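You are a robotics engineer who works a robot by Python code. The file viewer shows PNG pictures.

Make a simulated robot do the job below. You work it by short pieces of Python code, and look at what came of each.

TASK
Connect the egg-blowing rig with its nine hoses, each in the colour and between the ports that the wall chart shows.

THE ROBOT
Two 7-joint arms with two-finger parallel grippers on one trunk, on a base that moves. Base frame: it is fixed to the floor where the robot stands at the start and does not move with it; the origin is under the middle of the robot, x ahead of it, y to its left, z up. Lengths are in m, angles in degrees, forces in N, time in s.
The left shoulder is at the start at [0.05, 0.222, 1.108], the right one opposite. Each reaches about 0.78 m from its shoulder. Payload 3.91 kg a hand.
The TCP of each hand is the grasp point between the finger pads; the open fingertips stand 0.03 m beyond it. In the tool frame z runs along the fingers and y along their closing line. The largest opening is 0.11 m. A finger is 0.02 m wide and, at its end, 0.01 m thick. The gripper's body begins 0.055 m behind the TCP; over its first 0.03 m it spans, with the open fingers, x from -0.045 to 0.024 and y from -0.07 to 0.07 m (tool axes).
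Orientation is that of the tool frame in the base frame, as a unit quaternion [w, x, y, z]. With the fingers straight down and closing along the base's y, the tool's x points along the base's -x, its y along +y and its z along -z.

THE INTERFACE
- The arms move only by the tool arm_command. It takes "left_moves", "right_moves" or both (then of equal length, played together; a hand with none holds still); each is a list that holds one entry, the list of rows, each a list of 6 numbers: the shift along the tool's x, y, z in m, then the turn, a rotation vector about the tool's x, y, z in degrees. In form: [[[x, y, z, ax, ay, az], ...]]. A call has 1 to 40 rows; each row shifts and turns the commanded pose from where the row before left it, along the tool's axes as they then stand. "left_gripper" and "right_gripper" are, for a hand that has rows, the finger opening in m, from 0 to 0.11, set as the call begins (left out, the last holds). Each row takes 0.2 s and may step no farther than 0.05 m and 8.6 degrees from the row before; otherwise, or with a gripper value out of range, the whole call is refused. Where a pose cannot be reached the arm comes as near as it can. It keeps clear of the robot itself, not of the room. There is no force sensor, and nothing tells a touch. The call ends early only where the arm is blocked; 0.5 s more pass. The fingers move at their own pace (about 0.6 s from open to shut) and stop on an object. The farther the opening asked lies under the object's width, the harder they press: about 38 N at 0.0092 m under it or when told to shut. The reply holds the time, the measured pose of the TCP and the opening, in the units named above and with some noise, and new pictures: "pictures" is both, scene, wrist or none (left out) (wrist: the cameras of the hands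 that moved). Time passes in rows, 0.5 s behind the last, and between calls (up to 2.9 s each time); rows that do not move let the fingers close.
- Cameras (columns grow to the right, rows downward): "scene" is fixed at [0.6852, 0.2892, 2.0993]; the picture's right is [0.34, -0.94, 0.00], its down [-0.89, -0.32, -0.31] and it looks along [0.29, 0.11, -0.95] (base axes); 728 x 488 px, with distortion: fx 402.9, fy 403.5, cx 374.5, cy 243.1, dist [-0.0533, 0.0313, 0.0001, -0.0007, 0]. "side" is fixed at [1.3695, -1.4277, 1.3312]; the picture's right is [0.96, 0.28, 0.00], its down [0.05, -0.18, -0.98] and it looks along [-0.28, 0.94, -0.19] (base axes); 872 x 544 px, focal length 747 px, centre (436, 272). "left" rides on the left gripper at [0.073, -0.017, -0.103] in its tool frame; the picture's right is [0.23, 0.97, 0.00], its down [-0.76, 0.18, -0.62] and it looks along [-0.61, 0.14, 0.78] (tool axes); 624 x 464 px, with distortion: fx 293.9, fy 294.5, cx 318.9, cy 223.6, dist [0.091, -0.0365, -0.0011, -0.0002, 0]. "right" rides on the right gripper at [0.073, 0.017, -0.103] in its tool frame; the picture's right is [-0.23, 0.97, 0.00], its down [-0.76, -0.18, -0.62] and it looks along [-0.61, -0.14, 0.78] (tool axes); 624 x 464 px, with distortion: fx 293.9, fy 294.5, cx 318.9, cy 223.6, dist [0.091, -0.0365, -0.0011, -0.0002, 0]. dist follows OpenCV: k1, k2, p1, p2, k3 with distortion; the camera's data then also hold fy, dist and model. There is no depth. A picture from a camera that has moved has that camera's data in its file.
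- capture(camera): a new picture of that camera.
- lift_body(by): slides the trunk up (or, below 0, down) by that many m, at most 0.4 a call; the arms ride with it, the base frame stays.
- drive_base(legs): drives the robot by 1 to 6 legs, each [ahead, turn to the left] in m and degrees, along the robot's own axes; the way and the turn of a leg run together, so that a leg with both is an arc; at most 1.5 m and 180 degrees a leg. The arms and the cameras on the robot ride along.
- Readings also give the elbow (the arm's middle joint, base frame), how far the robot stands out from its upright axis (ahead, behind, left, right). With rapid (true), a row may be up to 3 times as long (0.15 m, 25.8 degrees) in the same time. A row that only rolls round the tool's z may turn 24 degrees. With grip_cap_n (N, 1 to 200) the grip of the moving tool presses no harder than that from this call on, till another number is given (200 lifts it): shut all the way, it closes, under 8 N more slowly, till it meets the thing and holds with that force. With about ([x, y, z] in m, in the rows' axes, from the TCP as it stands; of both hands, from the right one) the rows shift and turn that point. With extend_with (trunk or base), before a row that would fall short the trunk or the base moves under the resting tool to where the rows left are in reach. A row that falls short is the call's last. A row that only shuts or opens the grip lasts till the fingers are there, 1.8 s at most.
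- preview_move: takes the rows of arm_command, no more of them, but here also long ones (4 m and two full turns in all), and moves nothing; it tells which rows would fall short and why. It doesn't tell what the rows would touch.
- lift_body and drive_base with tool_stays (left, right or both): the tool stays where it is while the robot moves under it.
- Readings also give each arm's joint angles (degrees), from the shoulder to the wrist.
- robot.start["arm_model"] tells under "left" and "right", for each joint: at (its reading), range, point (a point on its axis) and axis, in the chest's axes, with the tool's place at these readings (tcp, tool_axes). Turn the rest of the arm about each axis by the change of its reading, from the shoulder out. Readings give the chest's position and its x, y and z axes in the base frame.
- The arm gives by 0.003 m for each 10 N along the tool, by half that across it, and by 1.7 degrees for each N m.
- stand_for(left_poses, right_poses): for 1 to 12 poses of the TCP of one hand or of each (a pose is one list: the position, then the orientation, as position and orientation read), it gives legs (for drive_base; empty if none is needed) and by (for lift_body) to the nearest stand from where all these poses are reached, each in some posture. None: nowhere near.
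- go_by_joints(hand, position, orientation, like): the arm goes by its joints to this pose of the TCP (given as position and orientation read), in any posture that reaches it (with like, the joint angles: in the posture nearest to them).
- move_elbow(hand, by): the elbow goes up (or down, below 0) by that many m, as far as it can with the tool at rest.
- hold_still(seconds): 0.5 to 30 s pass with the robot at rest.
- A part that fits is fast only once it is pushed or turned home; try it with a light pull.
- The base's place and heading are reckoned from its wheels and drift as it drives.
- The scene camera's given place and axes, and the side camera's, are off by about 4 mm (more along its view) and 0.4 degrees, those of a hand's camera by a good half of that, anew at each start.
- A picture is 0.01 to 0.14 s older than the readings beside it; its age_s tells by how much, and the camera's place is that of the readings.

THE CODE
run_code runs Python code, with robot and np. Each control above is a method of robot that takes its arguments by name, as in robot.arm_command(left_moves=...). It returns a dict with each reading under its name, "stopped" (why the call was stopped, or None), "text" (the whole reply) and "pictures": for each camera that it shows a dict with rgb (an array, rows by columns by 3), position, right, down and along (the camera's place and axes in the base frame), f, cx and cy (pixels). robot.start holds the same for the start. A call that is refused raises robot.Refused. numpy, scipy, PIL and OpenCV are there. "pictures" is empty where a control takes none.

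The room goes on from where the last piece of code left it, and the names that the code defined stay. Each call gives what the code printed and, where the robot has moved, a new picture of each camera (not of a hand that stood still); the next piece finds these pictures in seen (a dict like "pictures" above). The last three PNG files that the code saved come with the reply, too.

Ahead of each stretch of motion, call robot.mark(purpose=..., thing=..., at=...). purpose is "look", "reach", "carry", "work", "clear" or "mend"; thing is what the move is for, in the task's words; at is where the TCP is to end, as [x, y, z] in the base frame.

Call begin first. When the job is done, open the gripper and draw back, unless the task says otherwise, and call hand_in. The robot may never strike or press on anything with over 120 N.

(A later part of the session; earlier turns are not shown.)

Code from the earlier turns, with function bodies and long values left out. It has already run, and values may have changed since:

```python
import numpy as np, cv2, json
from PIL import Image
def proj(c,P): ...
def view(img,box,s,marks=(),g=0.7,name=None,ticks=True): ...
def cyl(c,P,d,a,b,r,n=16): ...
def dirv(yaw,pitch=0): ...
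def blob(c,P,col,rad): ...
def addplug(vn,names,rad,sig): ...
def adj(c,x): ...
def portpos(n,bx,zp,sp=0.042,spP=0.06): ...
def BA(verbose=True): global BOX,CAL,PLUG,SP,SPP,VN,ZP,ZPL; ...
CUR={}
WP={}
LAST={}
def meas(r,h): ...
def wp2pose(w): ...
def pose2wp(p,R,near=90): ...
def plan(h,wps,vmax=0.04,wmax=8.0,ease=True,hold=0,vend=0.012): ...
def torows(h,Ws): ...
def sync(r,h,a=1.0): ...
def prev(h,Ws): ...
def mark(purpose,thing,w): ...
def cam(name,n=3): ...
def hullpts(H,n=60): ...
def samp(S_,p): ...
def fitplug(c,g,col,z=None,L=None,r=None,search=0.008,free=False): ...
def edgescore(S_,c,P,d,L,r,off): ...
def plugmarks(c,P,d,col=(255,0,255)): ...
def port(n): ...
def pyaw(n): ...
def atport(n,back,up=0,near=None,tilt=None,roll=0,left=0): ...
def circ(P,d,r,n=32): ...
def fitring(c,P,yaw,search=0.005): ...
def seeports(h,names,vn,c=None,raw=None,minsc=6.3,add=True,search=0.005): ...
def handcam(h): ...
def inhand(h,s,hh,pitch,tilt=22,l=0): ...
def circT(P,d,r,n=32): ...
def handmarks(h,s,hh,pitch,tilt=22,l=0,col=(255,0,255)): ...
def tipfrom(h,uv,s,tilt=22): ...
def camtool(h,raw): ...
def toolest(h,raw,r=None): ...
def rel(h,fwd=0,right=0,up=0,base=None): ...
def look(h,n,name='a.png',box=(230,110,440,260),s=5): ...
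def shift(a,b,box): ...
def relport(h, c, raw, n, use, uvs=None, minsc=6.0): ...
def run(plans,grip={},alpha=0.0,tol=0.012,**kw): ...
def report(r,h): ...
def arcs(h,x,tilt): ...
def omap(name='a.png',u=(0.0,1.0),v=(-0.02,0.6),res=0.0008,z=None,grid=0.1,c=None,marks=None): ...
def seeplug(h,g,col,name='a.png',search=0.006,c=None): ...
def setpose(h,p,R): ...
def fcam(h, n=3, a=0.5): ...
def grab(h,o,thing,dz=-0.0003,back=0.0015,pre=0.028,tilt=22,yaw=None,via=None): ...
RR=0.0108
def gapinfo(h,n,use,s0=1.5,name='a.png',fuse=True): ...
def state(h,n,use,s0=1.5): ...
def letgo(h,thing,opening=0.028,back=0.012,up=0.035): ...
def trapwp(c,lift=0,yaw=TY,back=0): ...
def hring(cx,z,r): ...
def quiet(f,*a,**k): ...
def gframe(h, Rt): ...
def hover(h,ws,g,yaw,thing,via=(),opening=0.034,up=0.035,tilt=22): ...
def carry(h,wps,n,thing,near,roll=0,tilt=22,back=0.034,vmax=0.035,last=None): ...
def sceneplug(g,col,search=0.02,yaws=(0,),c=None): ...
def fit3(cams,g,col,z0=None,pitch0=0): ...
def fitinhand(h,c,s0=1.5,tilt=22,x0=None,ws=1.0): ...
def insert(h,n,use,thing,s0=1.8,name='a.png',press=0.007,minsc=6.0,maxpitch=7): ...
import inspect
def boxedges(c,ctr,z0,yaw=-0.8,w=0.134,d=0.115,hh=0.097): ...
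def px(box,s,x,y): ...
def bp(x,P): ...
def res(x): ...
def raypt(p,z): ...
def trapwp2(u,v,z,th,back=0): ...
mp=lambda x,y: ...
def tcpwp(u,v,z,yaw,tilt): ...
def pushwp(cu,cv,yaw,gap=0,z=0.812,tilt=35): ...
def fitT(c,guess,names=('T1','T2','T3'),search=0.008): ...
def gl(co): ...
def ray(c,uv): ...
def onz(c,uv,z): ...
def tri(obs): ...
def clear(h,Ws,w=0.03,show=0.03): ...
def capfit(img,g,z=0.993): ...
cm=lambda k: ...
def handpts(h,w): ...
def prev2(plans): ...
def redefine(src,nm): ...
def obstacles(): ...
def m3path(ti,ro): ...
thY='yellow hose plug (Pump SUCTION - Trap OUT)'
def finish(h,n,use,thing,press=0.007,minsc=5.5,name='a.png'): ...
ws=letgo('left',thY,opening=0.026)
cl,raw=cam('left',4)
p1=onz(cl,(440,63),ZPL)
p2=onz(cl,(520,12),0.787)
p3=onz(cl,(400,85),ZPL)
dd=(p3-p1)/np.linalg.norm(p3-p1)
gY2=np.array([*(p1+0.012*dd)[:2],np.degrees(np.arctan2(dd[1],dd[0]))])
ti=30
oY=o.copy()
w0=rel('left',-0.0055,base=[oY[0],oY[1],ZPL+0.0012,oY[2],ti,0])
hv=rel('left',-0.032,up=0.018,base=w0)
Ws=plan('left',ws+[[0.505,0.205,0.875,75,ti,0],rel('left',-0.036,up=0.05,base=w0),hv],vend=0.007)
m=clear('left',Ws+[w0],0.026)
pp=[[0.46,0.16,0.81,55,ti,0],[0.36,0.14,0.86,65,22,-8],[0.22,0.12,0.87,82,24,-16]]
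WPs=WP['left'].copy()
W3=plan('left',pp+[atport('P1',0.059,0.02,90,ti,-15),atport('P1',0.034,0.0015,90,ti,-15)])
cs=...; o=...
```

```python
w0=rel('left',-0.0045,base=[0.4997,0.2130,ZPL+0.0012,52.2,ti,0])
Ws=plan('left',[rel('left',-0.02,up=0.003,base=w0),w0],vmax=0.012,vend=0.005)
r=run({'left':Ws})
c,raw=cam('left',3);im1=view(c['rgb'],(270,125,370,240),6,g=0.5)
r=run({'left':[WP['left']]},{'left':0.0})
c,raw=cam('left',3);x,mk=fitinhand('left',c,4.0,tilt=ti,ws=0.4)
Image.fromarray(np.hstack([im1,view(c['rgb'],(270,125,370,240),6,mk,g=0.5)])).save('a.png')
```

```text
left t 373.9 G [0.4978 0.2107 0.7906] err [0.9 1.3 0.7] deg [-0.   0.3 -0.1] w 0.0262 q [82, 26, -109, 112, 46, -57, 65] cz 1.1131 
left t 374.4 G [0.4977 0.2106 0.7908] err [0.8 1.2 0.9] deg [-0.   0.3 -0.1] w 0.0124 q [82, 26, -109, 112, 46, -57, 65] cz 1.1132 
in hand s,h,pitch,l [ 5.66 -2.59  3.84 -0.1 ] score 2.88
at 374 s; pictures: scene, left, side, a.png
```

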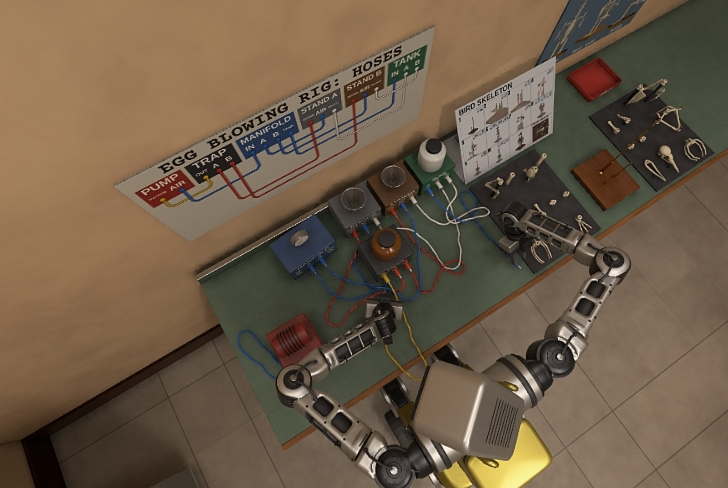

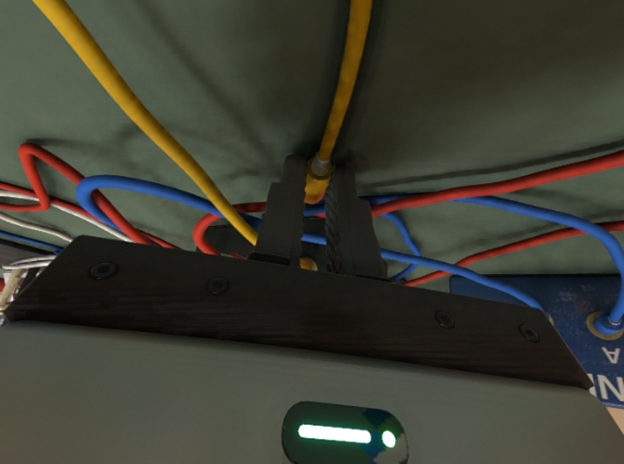

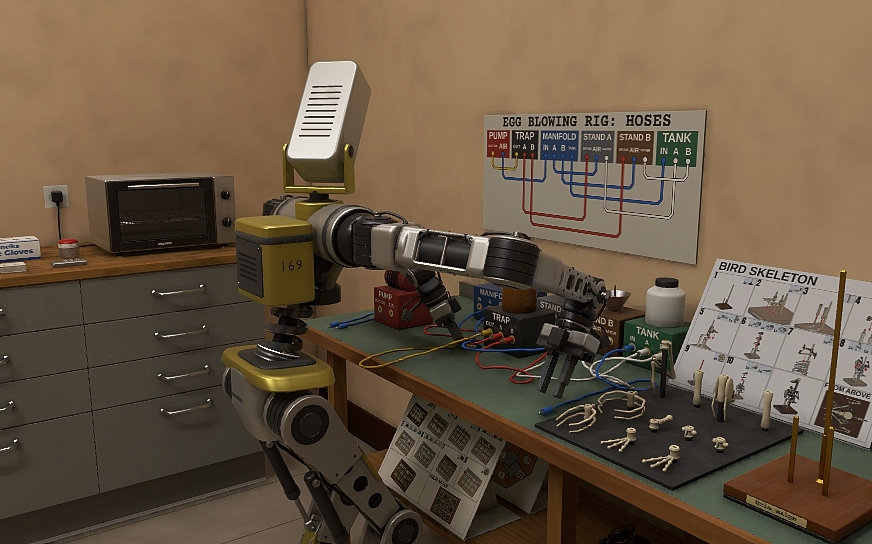

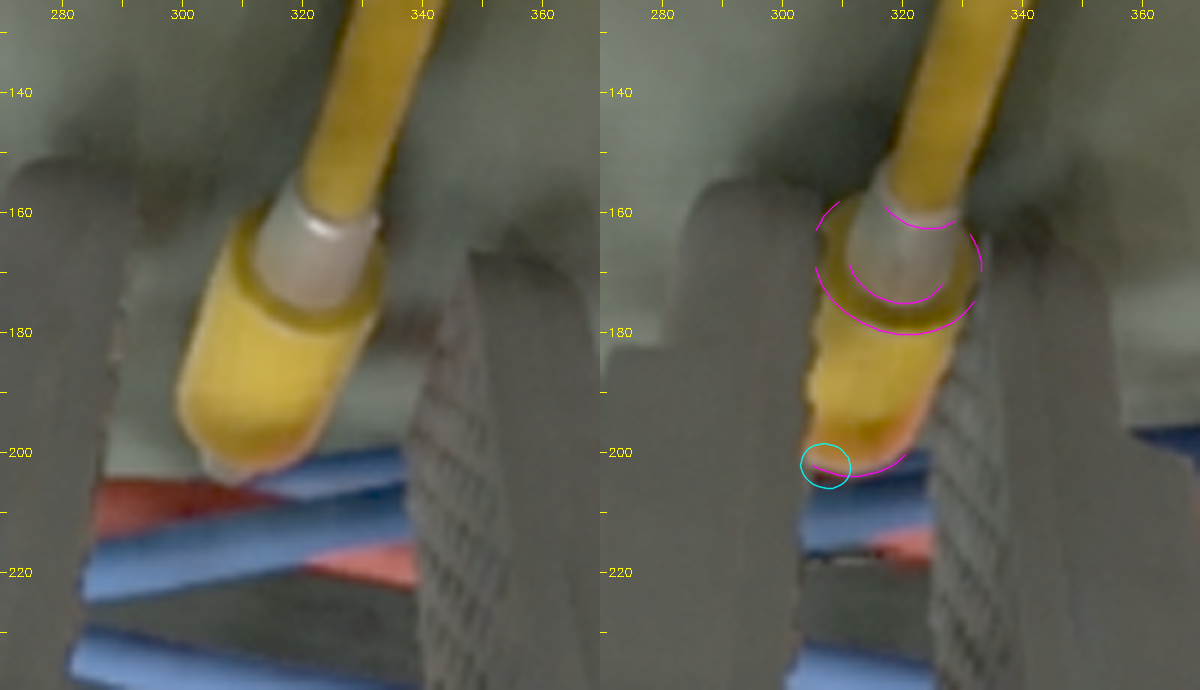

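```python
ro=-15
pp=[rel('left',-0.03,up=0.002),[0.445,0.16,0.812,55,ti,0],[0.35,0.135,0.855,68,23,-9],[0.22,0.115,0.865,84,25,-16]]
m=clear('left',plan('left',pp+[atport('P1',0.063,0.02,90,ti,ro),atport('P1',0.038,0.0015,90,ti,ro)]),0.012);assert m>0.008
r=carry('left',pp,'P1',thY,90,tilt=ti,roll=ro,back=0.039)
c,raw=fcam('left',4);seeports('left',['P1','P2'],'x',c,raw,minsc=5,add=False);o=relport('left',c,raw,'P1',['P1','P2'],minsc=5.5);x,mk=fitinhand('left',c,5.5,tilt=ti)
for n in('P1','P2'):
    Q,s=fitring(c,port(n),pyaw(n),0.006);mk=mk+[(proj(c,circ(Q,dirv(pyaw(n)),RR)),(0,255,0),'c'),(proj(c,Q),(0,255,0))]
view(c['rgb'],(160,130,360,260),6,mk,g=0.5,name='a.png')
cs=cam('side',4)[0];view(cs['rgb'],(310,270,550,420),5,g=0.6,name='b.png')
```

```text
clear: {('P', 'finger'): (28, 12, [-0.01, 0.006, 0.03])} of 13
preview 16 every row is in reach
left t 377.9 G [0.1558 0.1379 0.8242] err [-0.6 -0.1  1.2] deg [0.2 0.1 0.3] w 0.0124 q [89, 102, -114, 132, 64, -38, 42] cz 1.1108 
   P1 d mm [ 0.6 -0.  -0. ] score 6.7 
   P2 d mm [ 0.5 -0.   0.9] score 11.5 
used ['P1', 'P2'] pose fix [-0.59  0.45 -0.56 -0.08  0.67] sd [0.3  0.87 0.4 ] port in grip frame fwd,right,up [38.4  0.9 -1.8]
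in hand s,h,pitch,l [ 5.88 -3.    2.66 -0.18] score 2.75
at 378 s; pictures: scene, left, side, a.png, b.png
```

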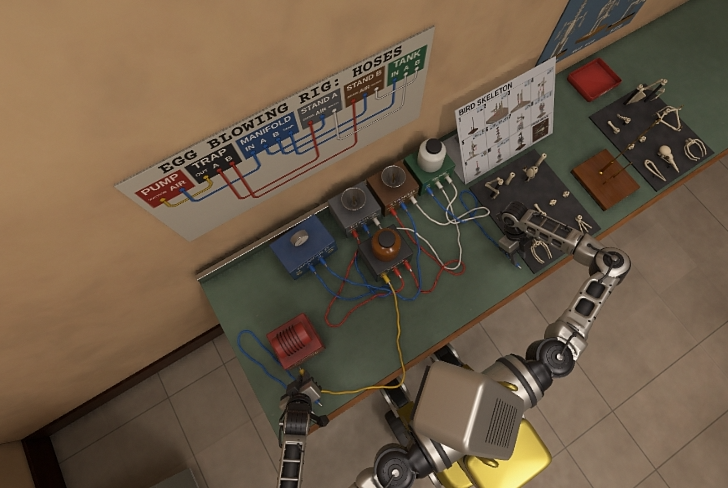

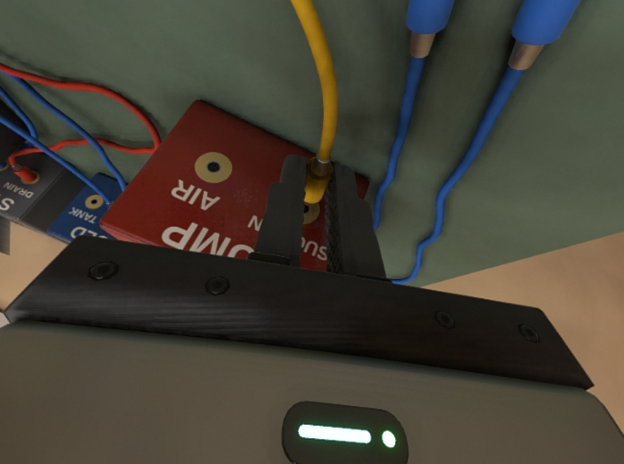

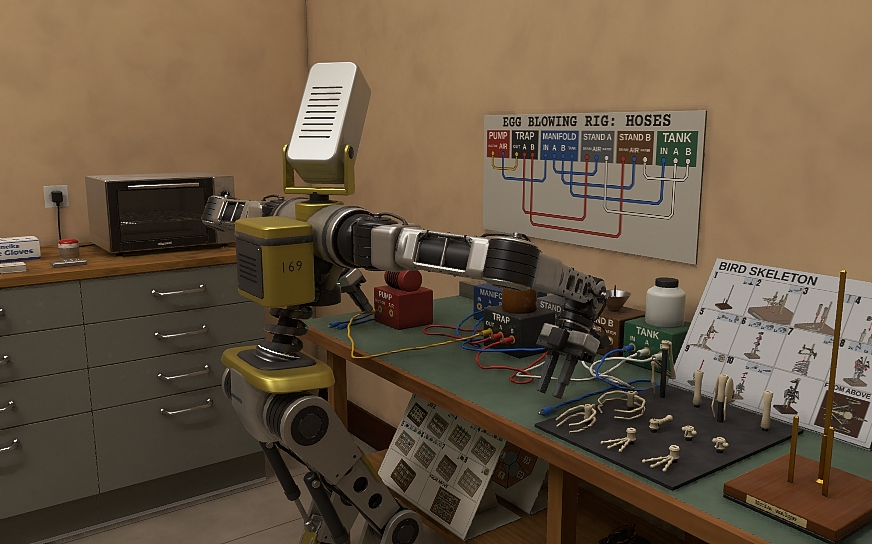

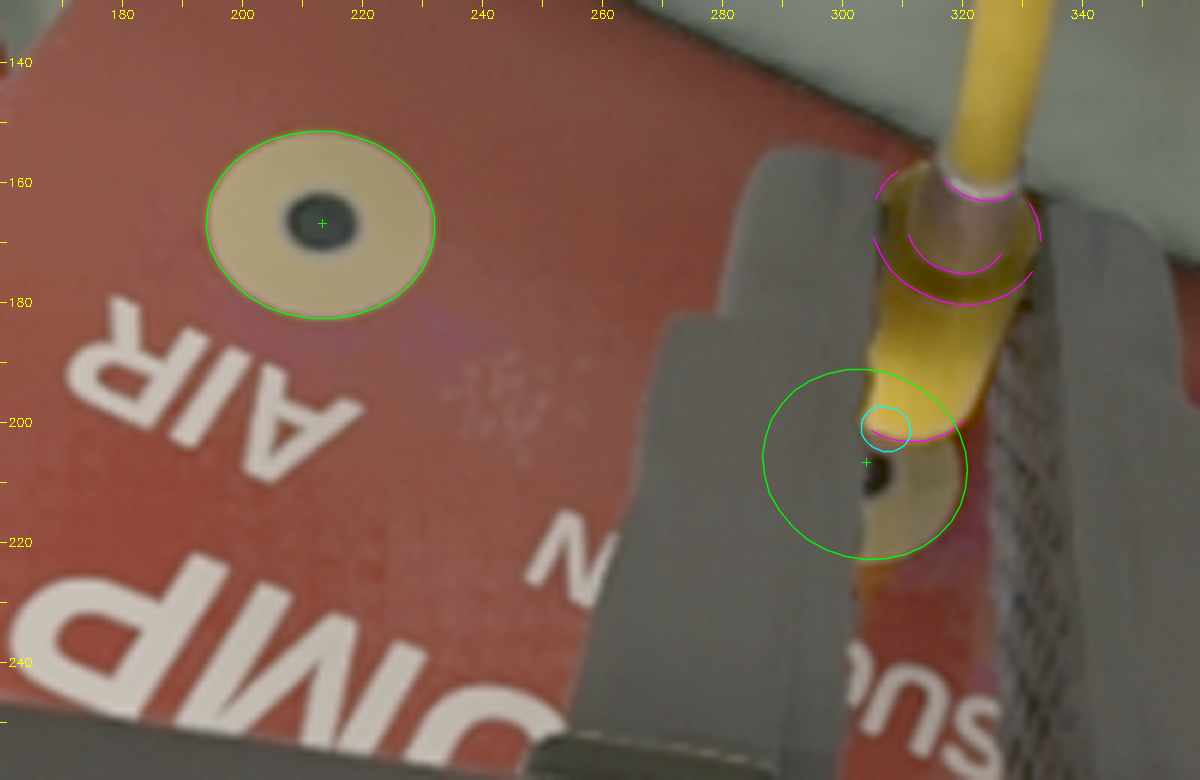

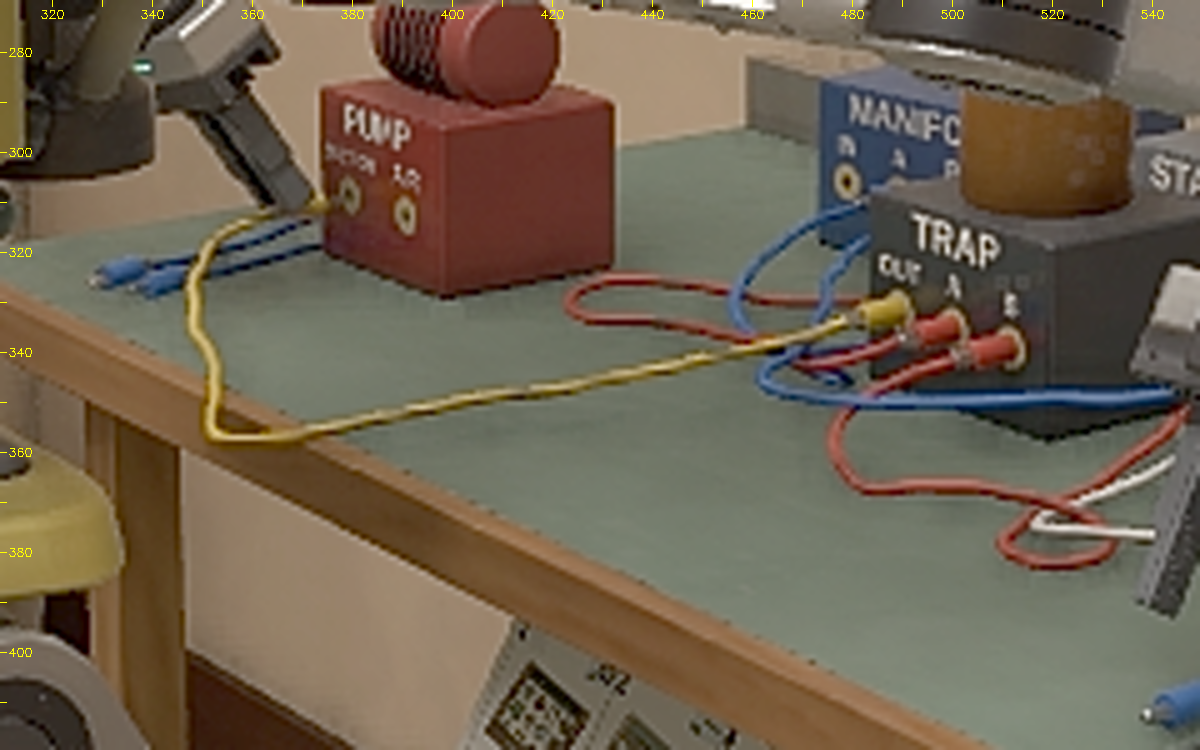

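```python
src=inspect.getsource(relport)
src=src.replace("""    ob=[]
    for m in use:
        if uvs and m in uvs: ob.append((m,np.array(uvs[m]),0.5));continue
        Q,s=fitring(c,port(m),pyaw(m),0.006)
        if s>minsc: ob.append((m,proj(c,Q)[0],0.25 if s>10 else 0.5))
""","""    ob=[];fs={m:fitring(c,port(m),pyaw(m),0.006) for m in use}
    mb=max([m for m in use if m!=n] or use,key=lambda m:fs[m][1]);d0=fs[mb][0]-port(mb)
    for m in use:
        Q,s=fs[m]
        if s>minsc and np.linalg.norm(Q-port(m)-d0)<(0.0022 if m[0]==mb[0] else 0.004): ob.append((m,proj(c,Q)[0],0.25 if s>10 else 0.5))
""");assert 'mb=' in src;redefine(src,'rp2')
src=inspect.getsource(insert).replace("if o[0]-x[0]-12>3.0 or give<5:","if o[0]-x[0]-12>3.8 or give<5:").replace("(o2[0]-x[0]-12<3.2)","(o2[0]-x[0]-12<3.7)").replace("(1.7 if n[0]=='T' else 1.4)","(1.7 if n[0]=='T' else 1.1 if n[0]=='P' else 1.4)");redefine(src,'ins5')
ok=insert('left','P1',['P1','P2'],thY,s0=5.7,minsc=5.5)
```

```text
hand [ 6.  -3.   2.8 -0.2] port [38.6  0.9 -1.8] gap 6.1 right 1.1 up 2.4
hand [ 6.  -3.5 -0.3 -0.2] port [35.8 -0.6 -4.2] gap 3.2 right -0.4 up 0.4
   port [27.1 -0.4 -4.4] shoulder gap 9.0 give 2.0
   port [20.  -0.4 -3.1] shoulder gap 2.0 give 7.9
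   port [20.  -0.4 -3.7] shoulder gap 1.9 give -0.9
SEATED
at 382 s; pictures: scene, left, side, a.png
```

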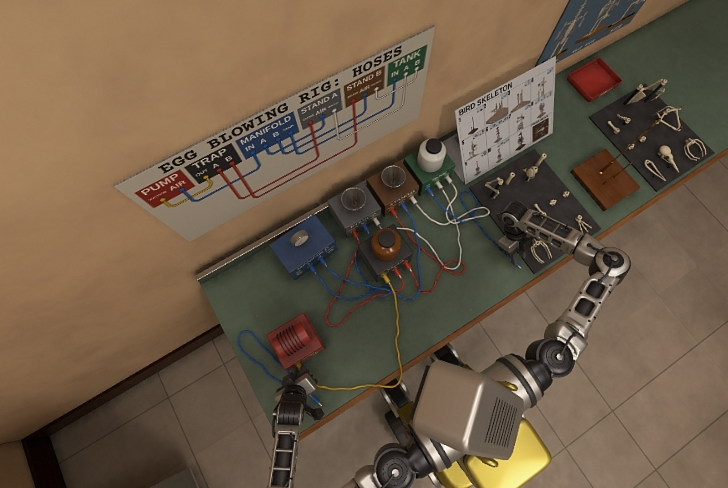

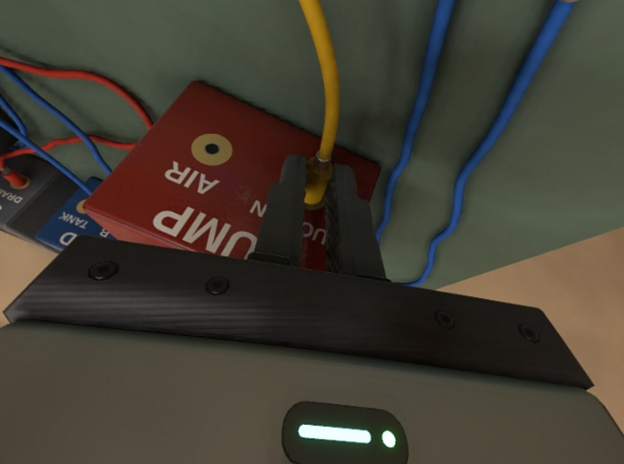

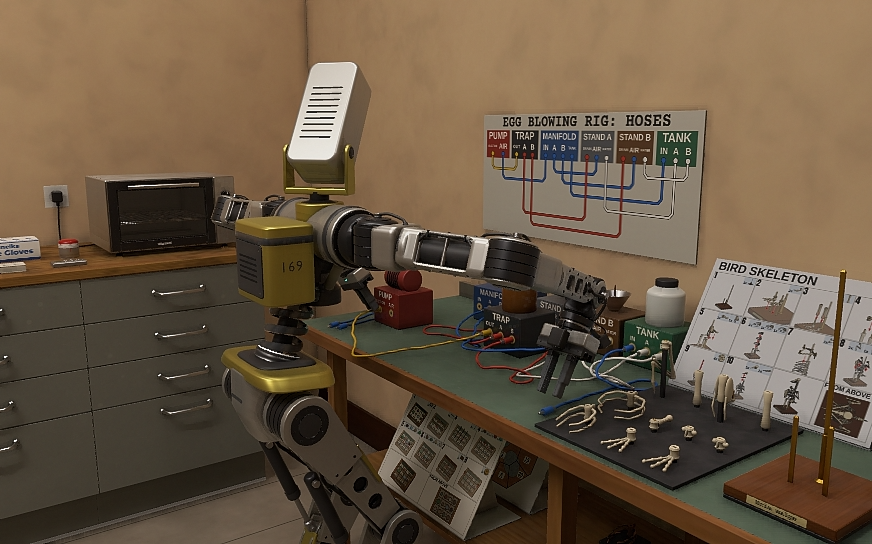

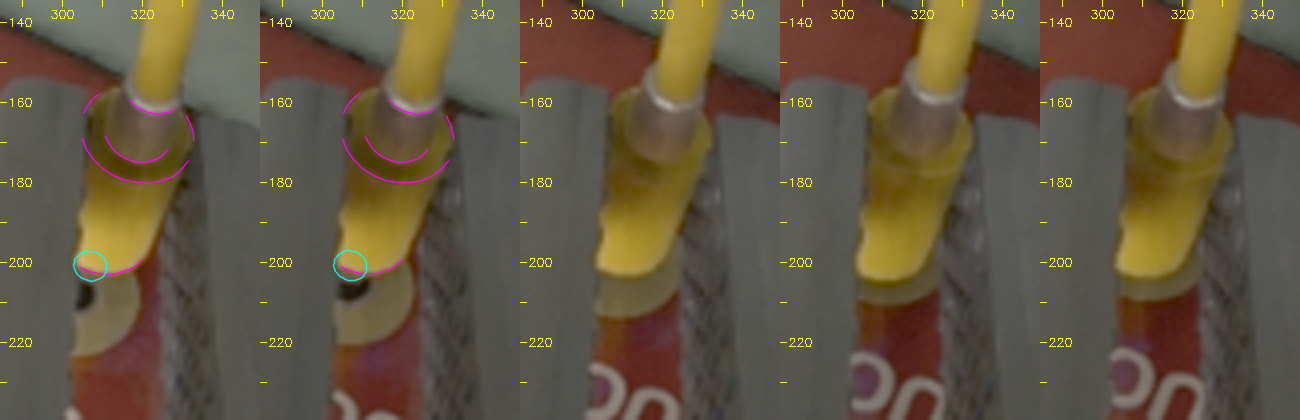

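```python
ws=letgo('left',thY,opening=0.026)
cl,raw=cam('left',4);view(cl['rgb'],(170,110,400,240),5,g=0.5,name='b.png')
cc=omap('c.png',(-0.05,0.55),(-0.06,0.5),0.0006,grid=0.05)
cs=cam('side',6)[0];view(cs['rgb'],(310,290,400,345),12,g=0.6,name='a.png')
print([onz(cl,p,0.786).round(4) for p in[(445,3),(566,4),(430,60),(535,60)]])
```

```text
left t 383.2 G [0.1566 0.1549 0.8254] err [ 0.8 -1.4 -1.7] deg [ 0.1  0.1 -0.2] w 0.0259 q [88, 97, -111, 128, 71, -42, 40] cz 1.1124 
[array([0.1368, 0.087 , 0.786 ]), array([0.104 , 0.0751, 0.786 ]), array([0.1313, 0.1057, 0.786 ]), array([0.0988, 0.0917, 0.786 ])]
at 383 s; pictures: scene, left, side, b.png, c.png, a.png
```

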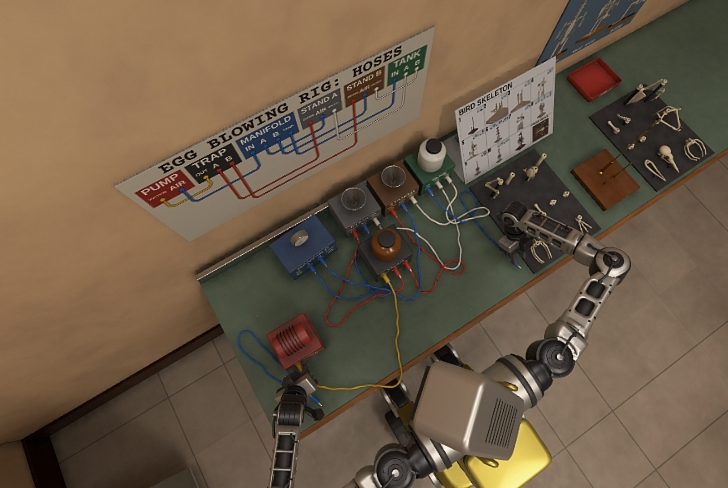

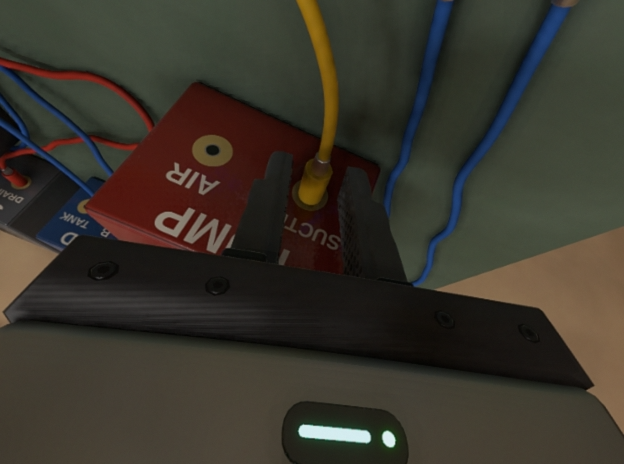

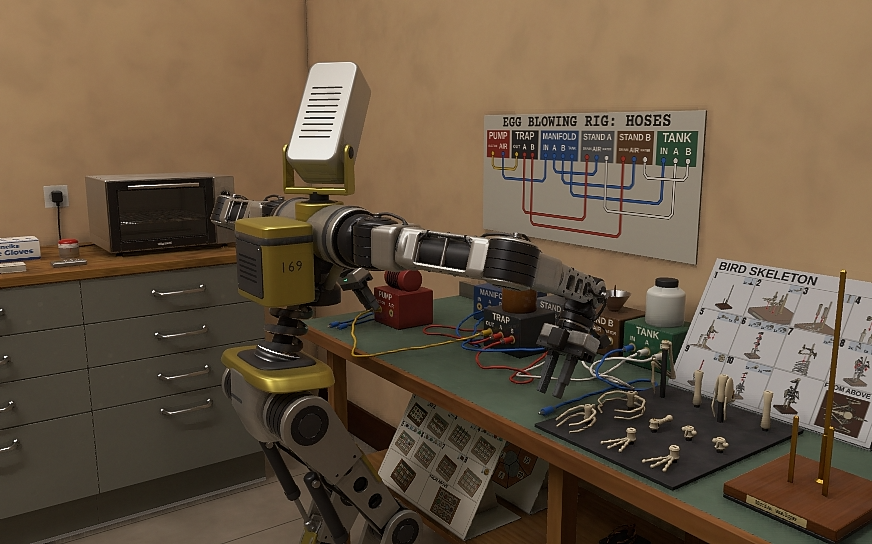

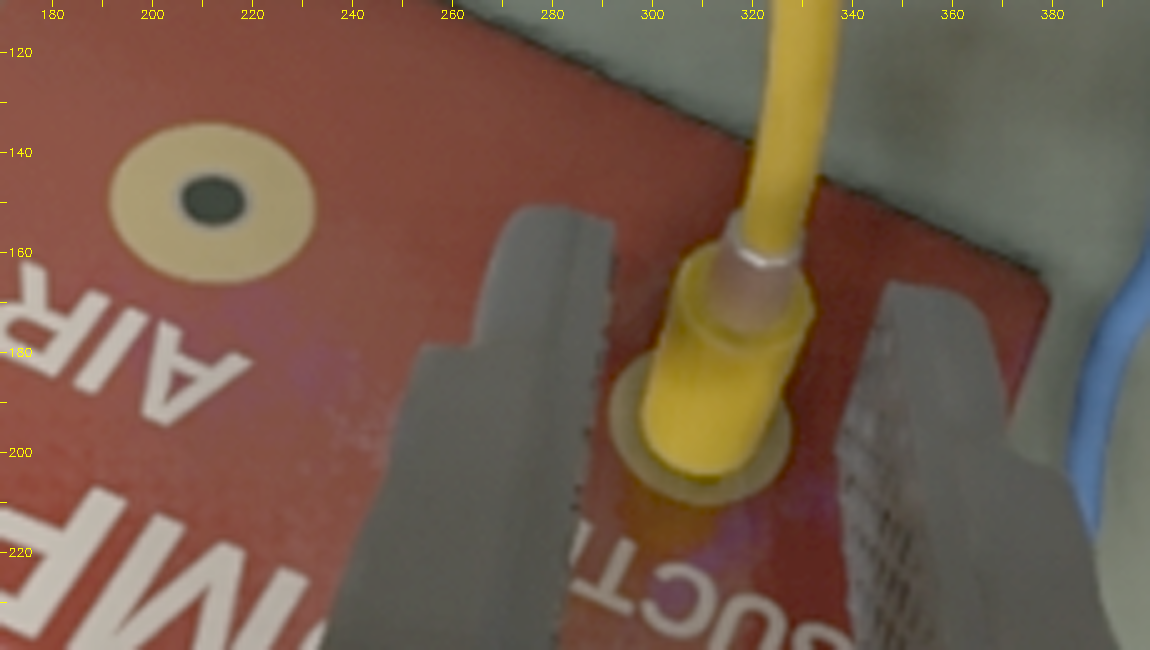

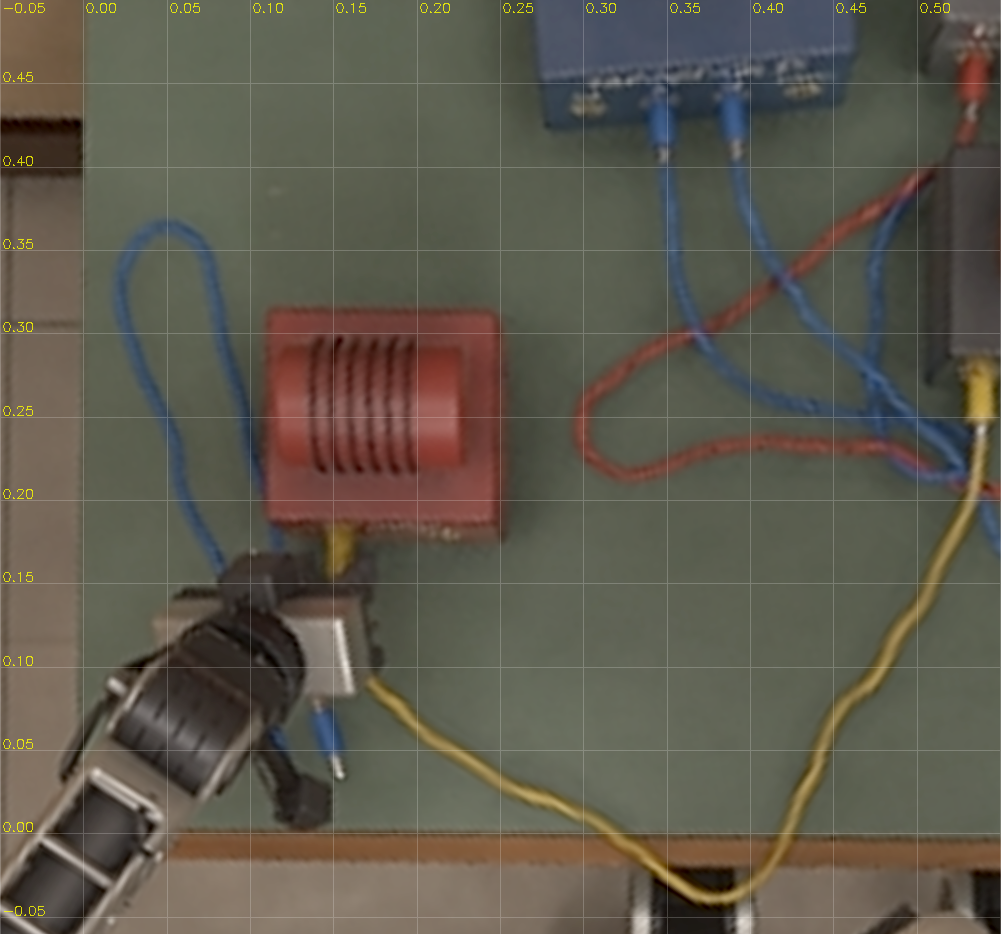

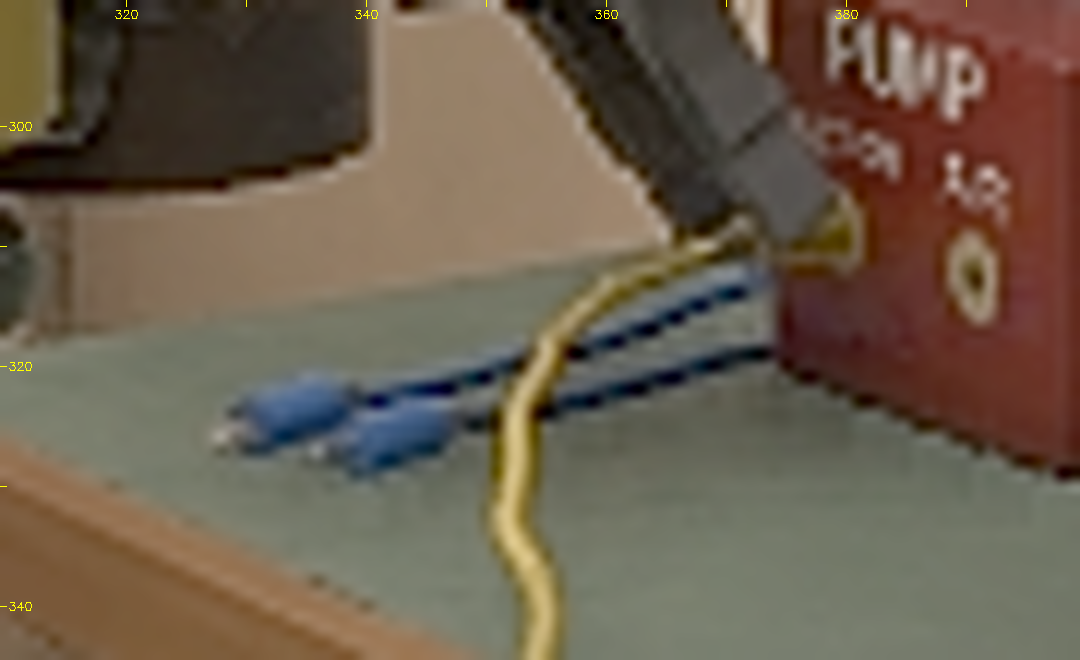

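```python
gB=sceneplug([0.147,0.062,-72],'b',search=0.006,c=cc)
for ti in(15,18,22):
    via=[[0.14,0.11,0.885,60,22,-10],[0.135,0.07,0.885,-15,ti,-3],[gB[0]-0.002,gB[1],0.85,-65,ti,0]]
    Ws=plan('left',ws+via+[[*gB[:2],ZPL+0.035,gB[2],ti,0]])+[np.array([*gB[:2],ZPL,gB[2],ti,0])]
    print(ti);clear('left',Ws,0.026)
    WPs=WP['left'].copy();WP['left']=Ws[-1]
    pp=[[0.143,0.066,0.85,-68,ti,0],[0.15,0.13,0.955,-35,ti,0],[0.20,0.26,0.995,20,ti,0],[0.285,0.345,0.93,75,ti,0]]
    W3=plan('left',pp+[atport('M1',0.055,0.03,90,ti),atport('M1',0.034,0.0015,90,ti)]);WP['left']=WPs
    clear('left',W3+[atport('M1',0.012,0,90,ti)],0.012);prev('left',Ws+W3+[np.array(atport('M1',0.002,0.002,90,ti-3))])
```

```text
scene plug [  0.1461   0.0606 -72.2211] 5.3
15
clear: {('P', 'finger'): (14, 0, [-0.01, -0.023, 0.03]), ('P', 'body'): (6, 24, [0.093, 0.005, -0.09]), ('motor', 'body'): (30, 24, [0.093, 0.005, -0.125])} of 25
clear: {('M', 'finger'): (1, 26, [-0.01, 0.006, 0.03]), ('M', 'body'): (29, 26, [-0.028, 0.0, -0.055]), ('P', 'body'): (16, 0, [0.093, 0.005, -0.09]), ('motor', 'finger'): (23, 8, [0.01, 0.016, 0.03])} of 27
preview 26 every row is in reach
18
clear: {('P', 'finger'): (14, 0, [-0.01, -0.023, 0.03]), ('P', 'body'): (7, 24, [0.093, 0.005, -0.09]), ('motor', 'body'): (29, 23, [0.093, 0.005, -0.125])} of 25
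clear: {('M', 'finger'): (1, 26, [-0.01, 0.016, 0.03]), ('P', 'body'): (12, 0, [0.093, 0.005, -0.09]), ('motor', 'finger'): (23, 8, [0.01, 0.016, 0.03]), ('motor', 'body'): (29, 23, [0.03, 0.07, -0.085])} of 27
preview 26 every row is in reach
22
clear: {('P', 'finger'): (14, 0, [-0.01, -0.023, 0.03]), ('P', 'body'): (9, 24, [0.074, 0.005, -0.108]), ('motor', 'body'): (27, 24, [0.04, 0.023, -0.17])} of 25
clear: {('M', 'finger'): (1, 26, [-0.01, 0.006, 0.03]), ('P', 'body'): (11, 0, [0.074, 0.005, -0.09]), ('motor', 'finger'): (23, 9, [0.01, 0.016, 0.03]), ('motor', 'body'): (23, 23, [0.03, 0.07, -0.085])} of 27
preview 26 every row is in reach
at 383 s; pictures: scene, side
```

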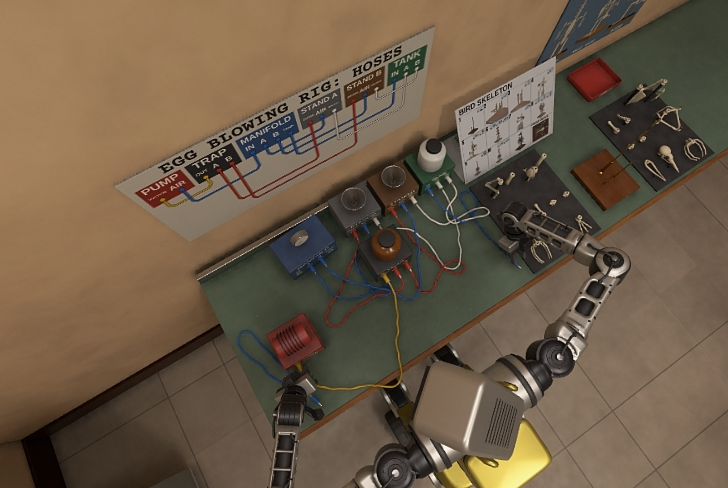

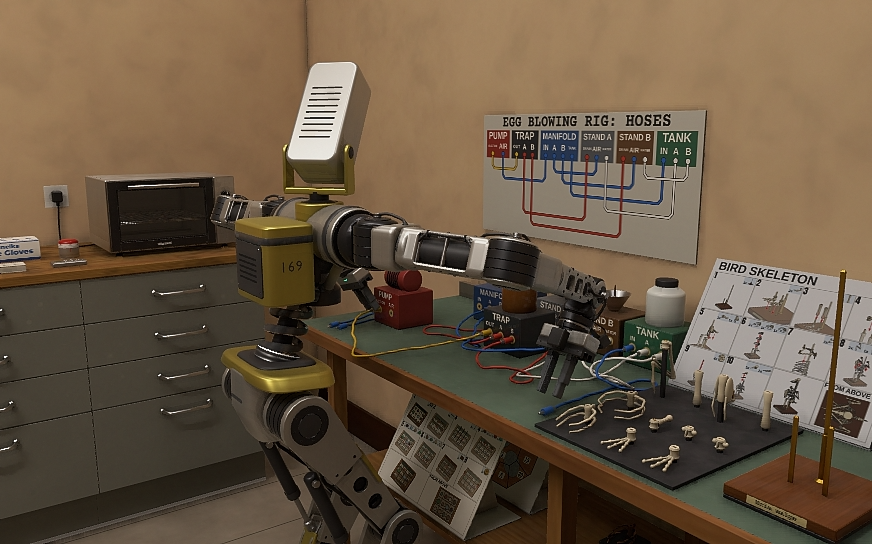

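```python
thB='blue hose plug (Pump AIR - Manifold IN)';ti=22
via=[[0.14,0.11,0.885,60,22,-10],[0.135,0.07,0.885,-15,ti,-3],[gB[0]-0.003,gB[1],0.85,-60,ti,0]]
clear('left',plan('left',ws+via+[[*gB[:2],ZPL+0.035,-67,ti,0]])+[np.array([*gB[:2],ZPL,-67,ti,0])],0.026)
r=hover('left',ws,gB,-67,thB,via=via,opening=0.026)
c,raw=fcam('left');o=seeplug('left',gB,'b',c=c)
cs=cam('side',4)[0];view(cs['rgb'],(320,250,430,345),10,g=0.6,name='b.png')
```

```text
clear: {('P', 'finger'): (14, 0, [-0.01, -0.023, 0.03]), ('P', 'body'): (18, 23, [0.074, 0.005, -0.09])} of 24
preview 24 every row is in reach
left t 388.2 G [0.1454 0.0613 0.8234] err [ 0.2 -1.  -0.5] deg [-0.2  0.  -0.3] w 0.0259 q [84, 82, -102, 114, 100, -87, -126] cz 1.1152 
plug [  0.1441   0.0625 -73.0675] moved [-2.   1.9] score 6.5
at 388 s; pictures: scene, left, side, a.png, b.png
```

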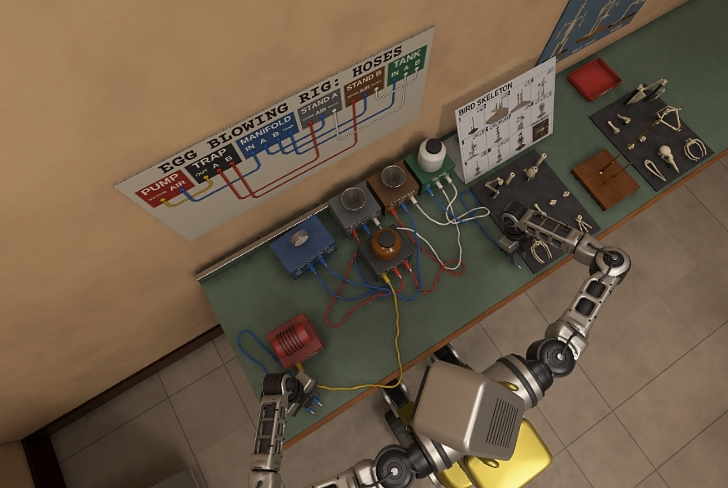

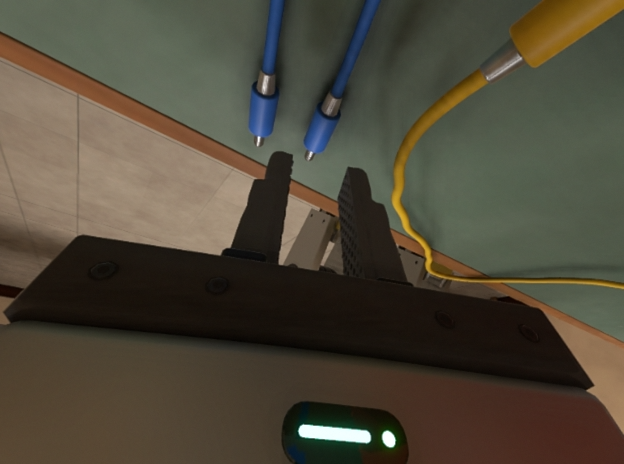

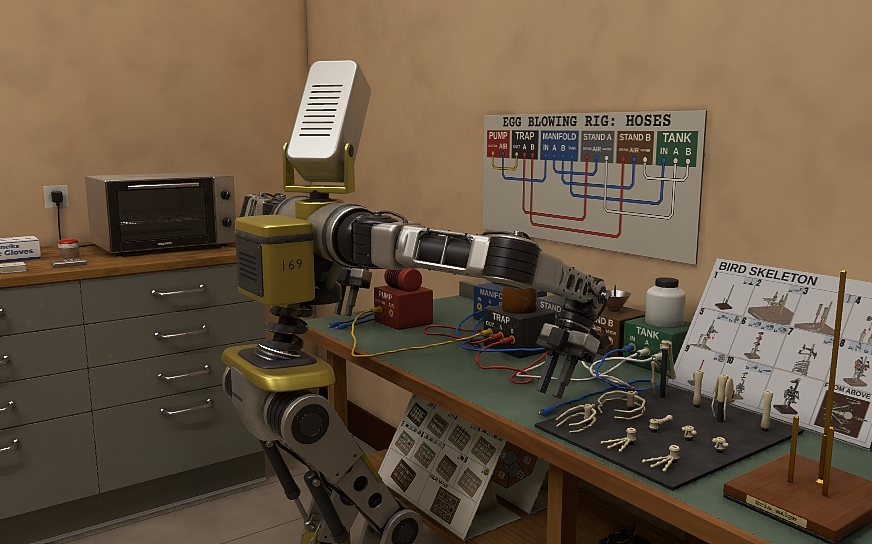

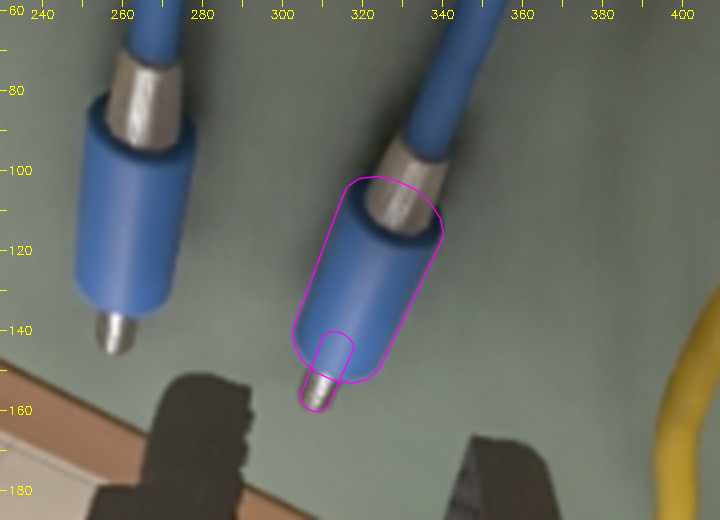

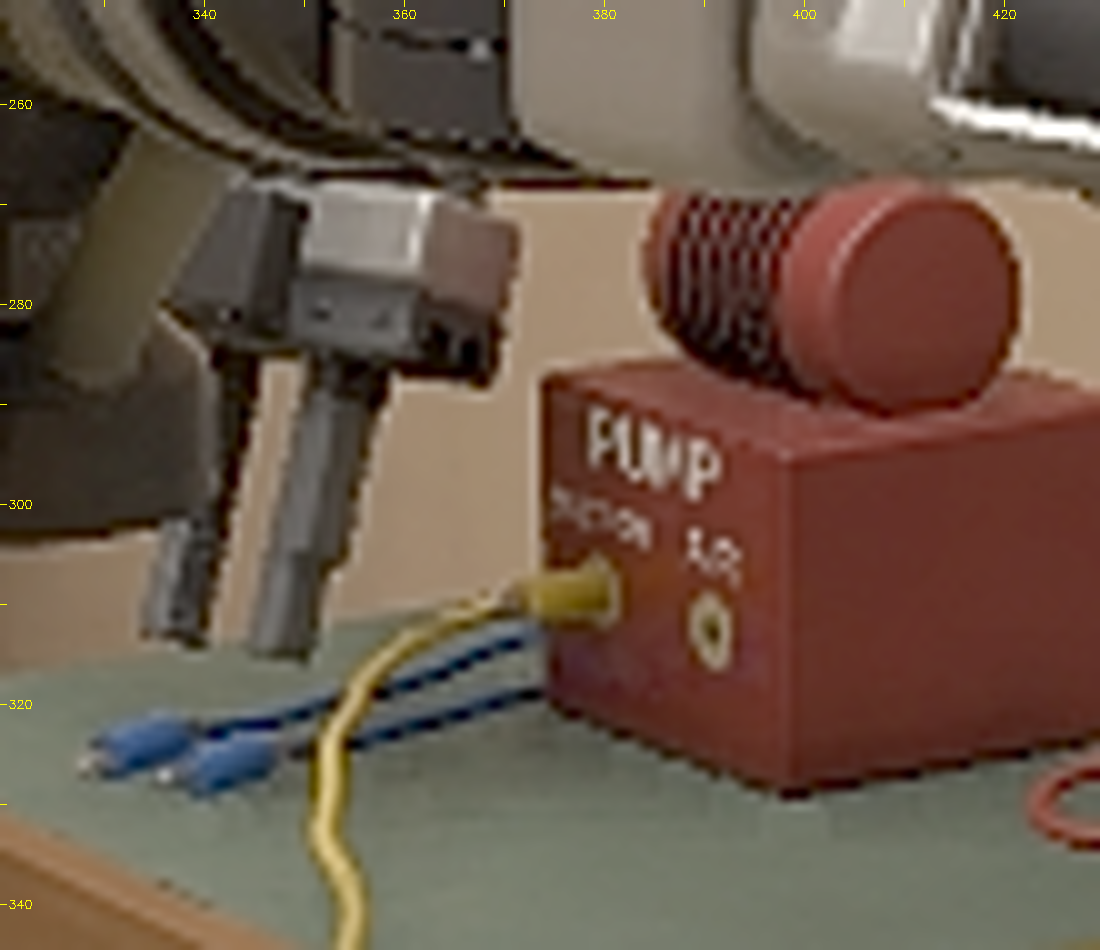

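```python
oB2,_=fitplug(c,[0.114,0.052,-65],'b',search=0.006);print(oB2)
r=grab('left',o,thB,pre=0.024,yaw=-68)
pp=[[0.140,0.066,0.85,-64,ti,0],[0.148,0.13,0.96,-35,ti,0],[0.20,0.26,1.0,20,ti,0],[0.29,0.35,0.935,75,ti,0]]
m=clear('left',plan('left',pp+[atport('M1',0.052,0.035,90,ti),atport('M1',0.034,0.0015,90,ti)]),0.012);assert m>0.01
r=carry('left',pp,'M1',thB,90,last=atport('M1',0.052,0.035,90,ti))
c,raw=cam('left',3);o=relport('left',c,raw,'M1',['M1','M2','M3','M4'],minsc=5.5);x,mk=fitinhand('left',c,1.8)
view(c['rgb'],(285,135,350,240),5,mk,g=0.5,name='a.png')
cs=cam('side',4)[0];view(cs['rgb'],(310,250,550,380),5,g=0.6,name='b.png')
cc=omap('c.png',(-0.05,0.55),(-0.06,0.5),0.0007,grid=0.05)
```

```text
[  0.1134   0.0528 -71.1405]
left t 389.2 G [0.1441 0.0637 0.7877] err [ 0.4 -0.2 -0.9] deg [-0.1 -0.1  0.1] w 0.024 q [81, 80, -103, 112, 98, -82, -128] cz 1.1079 
left t 389.7 G [0.144  0.0637 0.7877] err [ 0.3 -0.3 -0.9] deg [-0.1 -0.1  0.1] w 0.0126 q [81, 80, -104, 112, 98, -82, -128] cz 1.1079 
clear: {('M', 'finger'): (23, 25, [-0.01, 0.016, 0.03]), ('P', 'body'): (18, 0, [0.074, 0.005, -0.09]), ('motor', 'finger'): (25, 8, [0.01, 0.016, 0.03]), ('motor', 'body'): (27, 24, [0.03, 0.07, -0.115])} of 26
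preview 28 every row is in reach
left t 395.5 G [0.3051 0.3924 0.8238] err [-0.7  1.2  0.9] deg [0.  0.2 0.1] w 0.0126 q [88, 32, -104, 76, 73, -62, 57] cz 1.1105 
used ['M1', 'M2', 'M3', 'M4'] pose fix [-0.23 -0.86  0.57  0.05 -0.15] sd [0.18 0.62 0.34] port in grip frame fwd,right,up [34.5 -0.1 -2.2]
in hand s,h,pitch,l [ 1.93 -0.18  2.05 -0.18] score 2.07
at 396 s; pictures: scene, left, side, a.png, b.png, c.png
```

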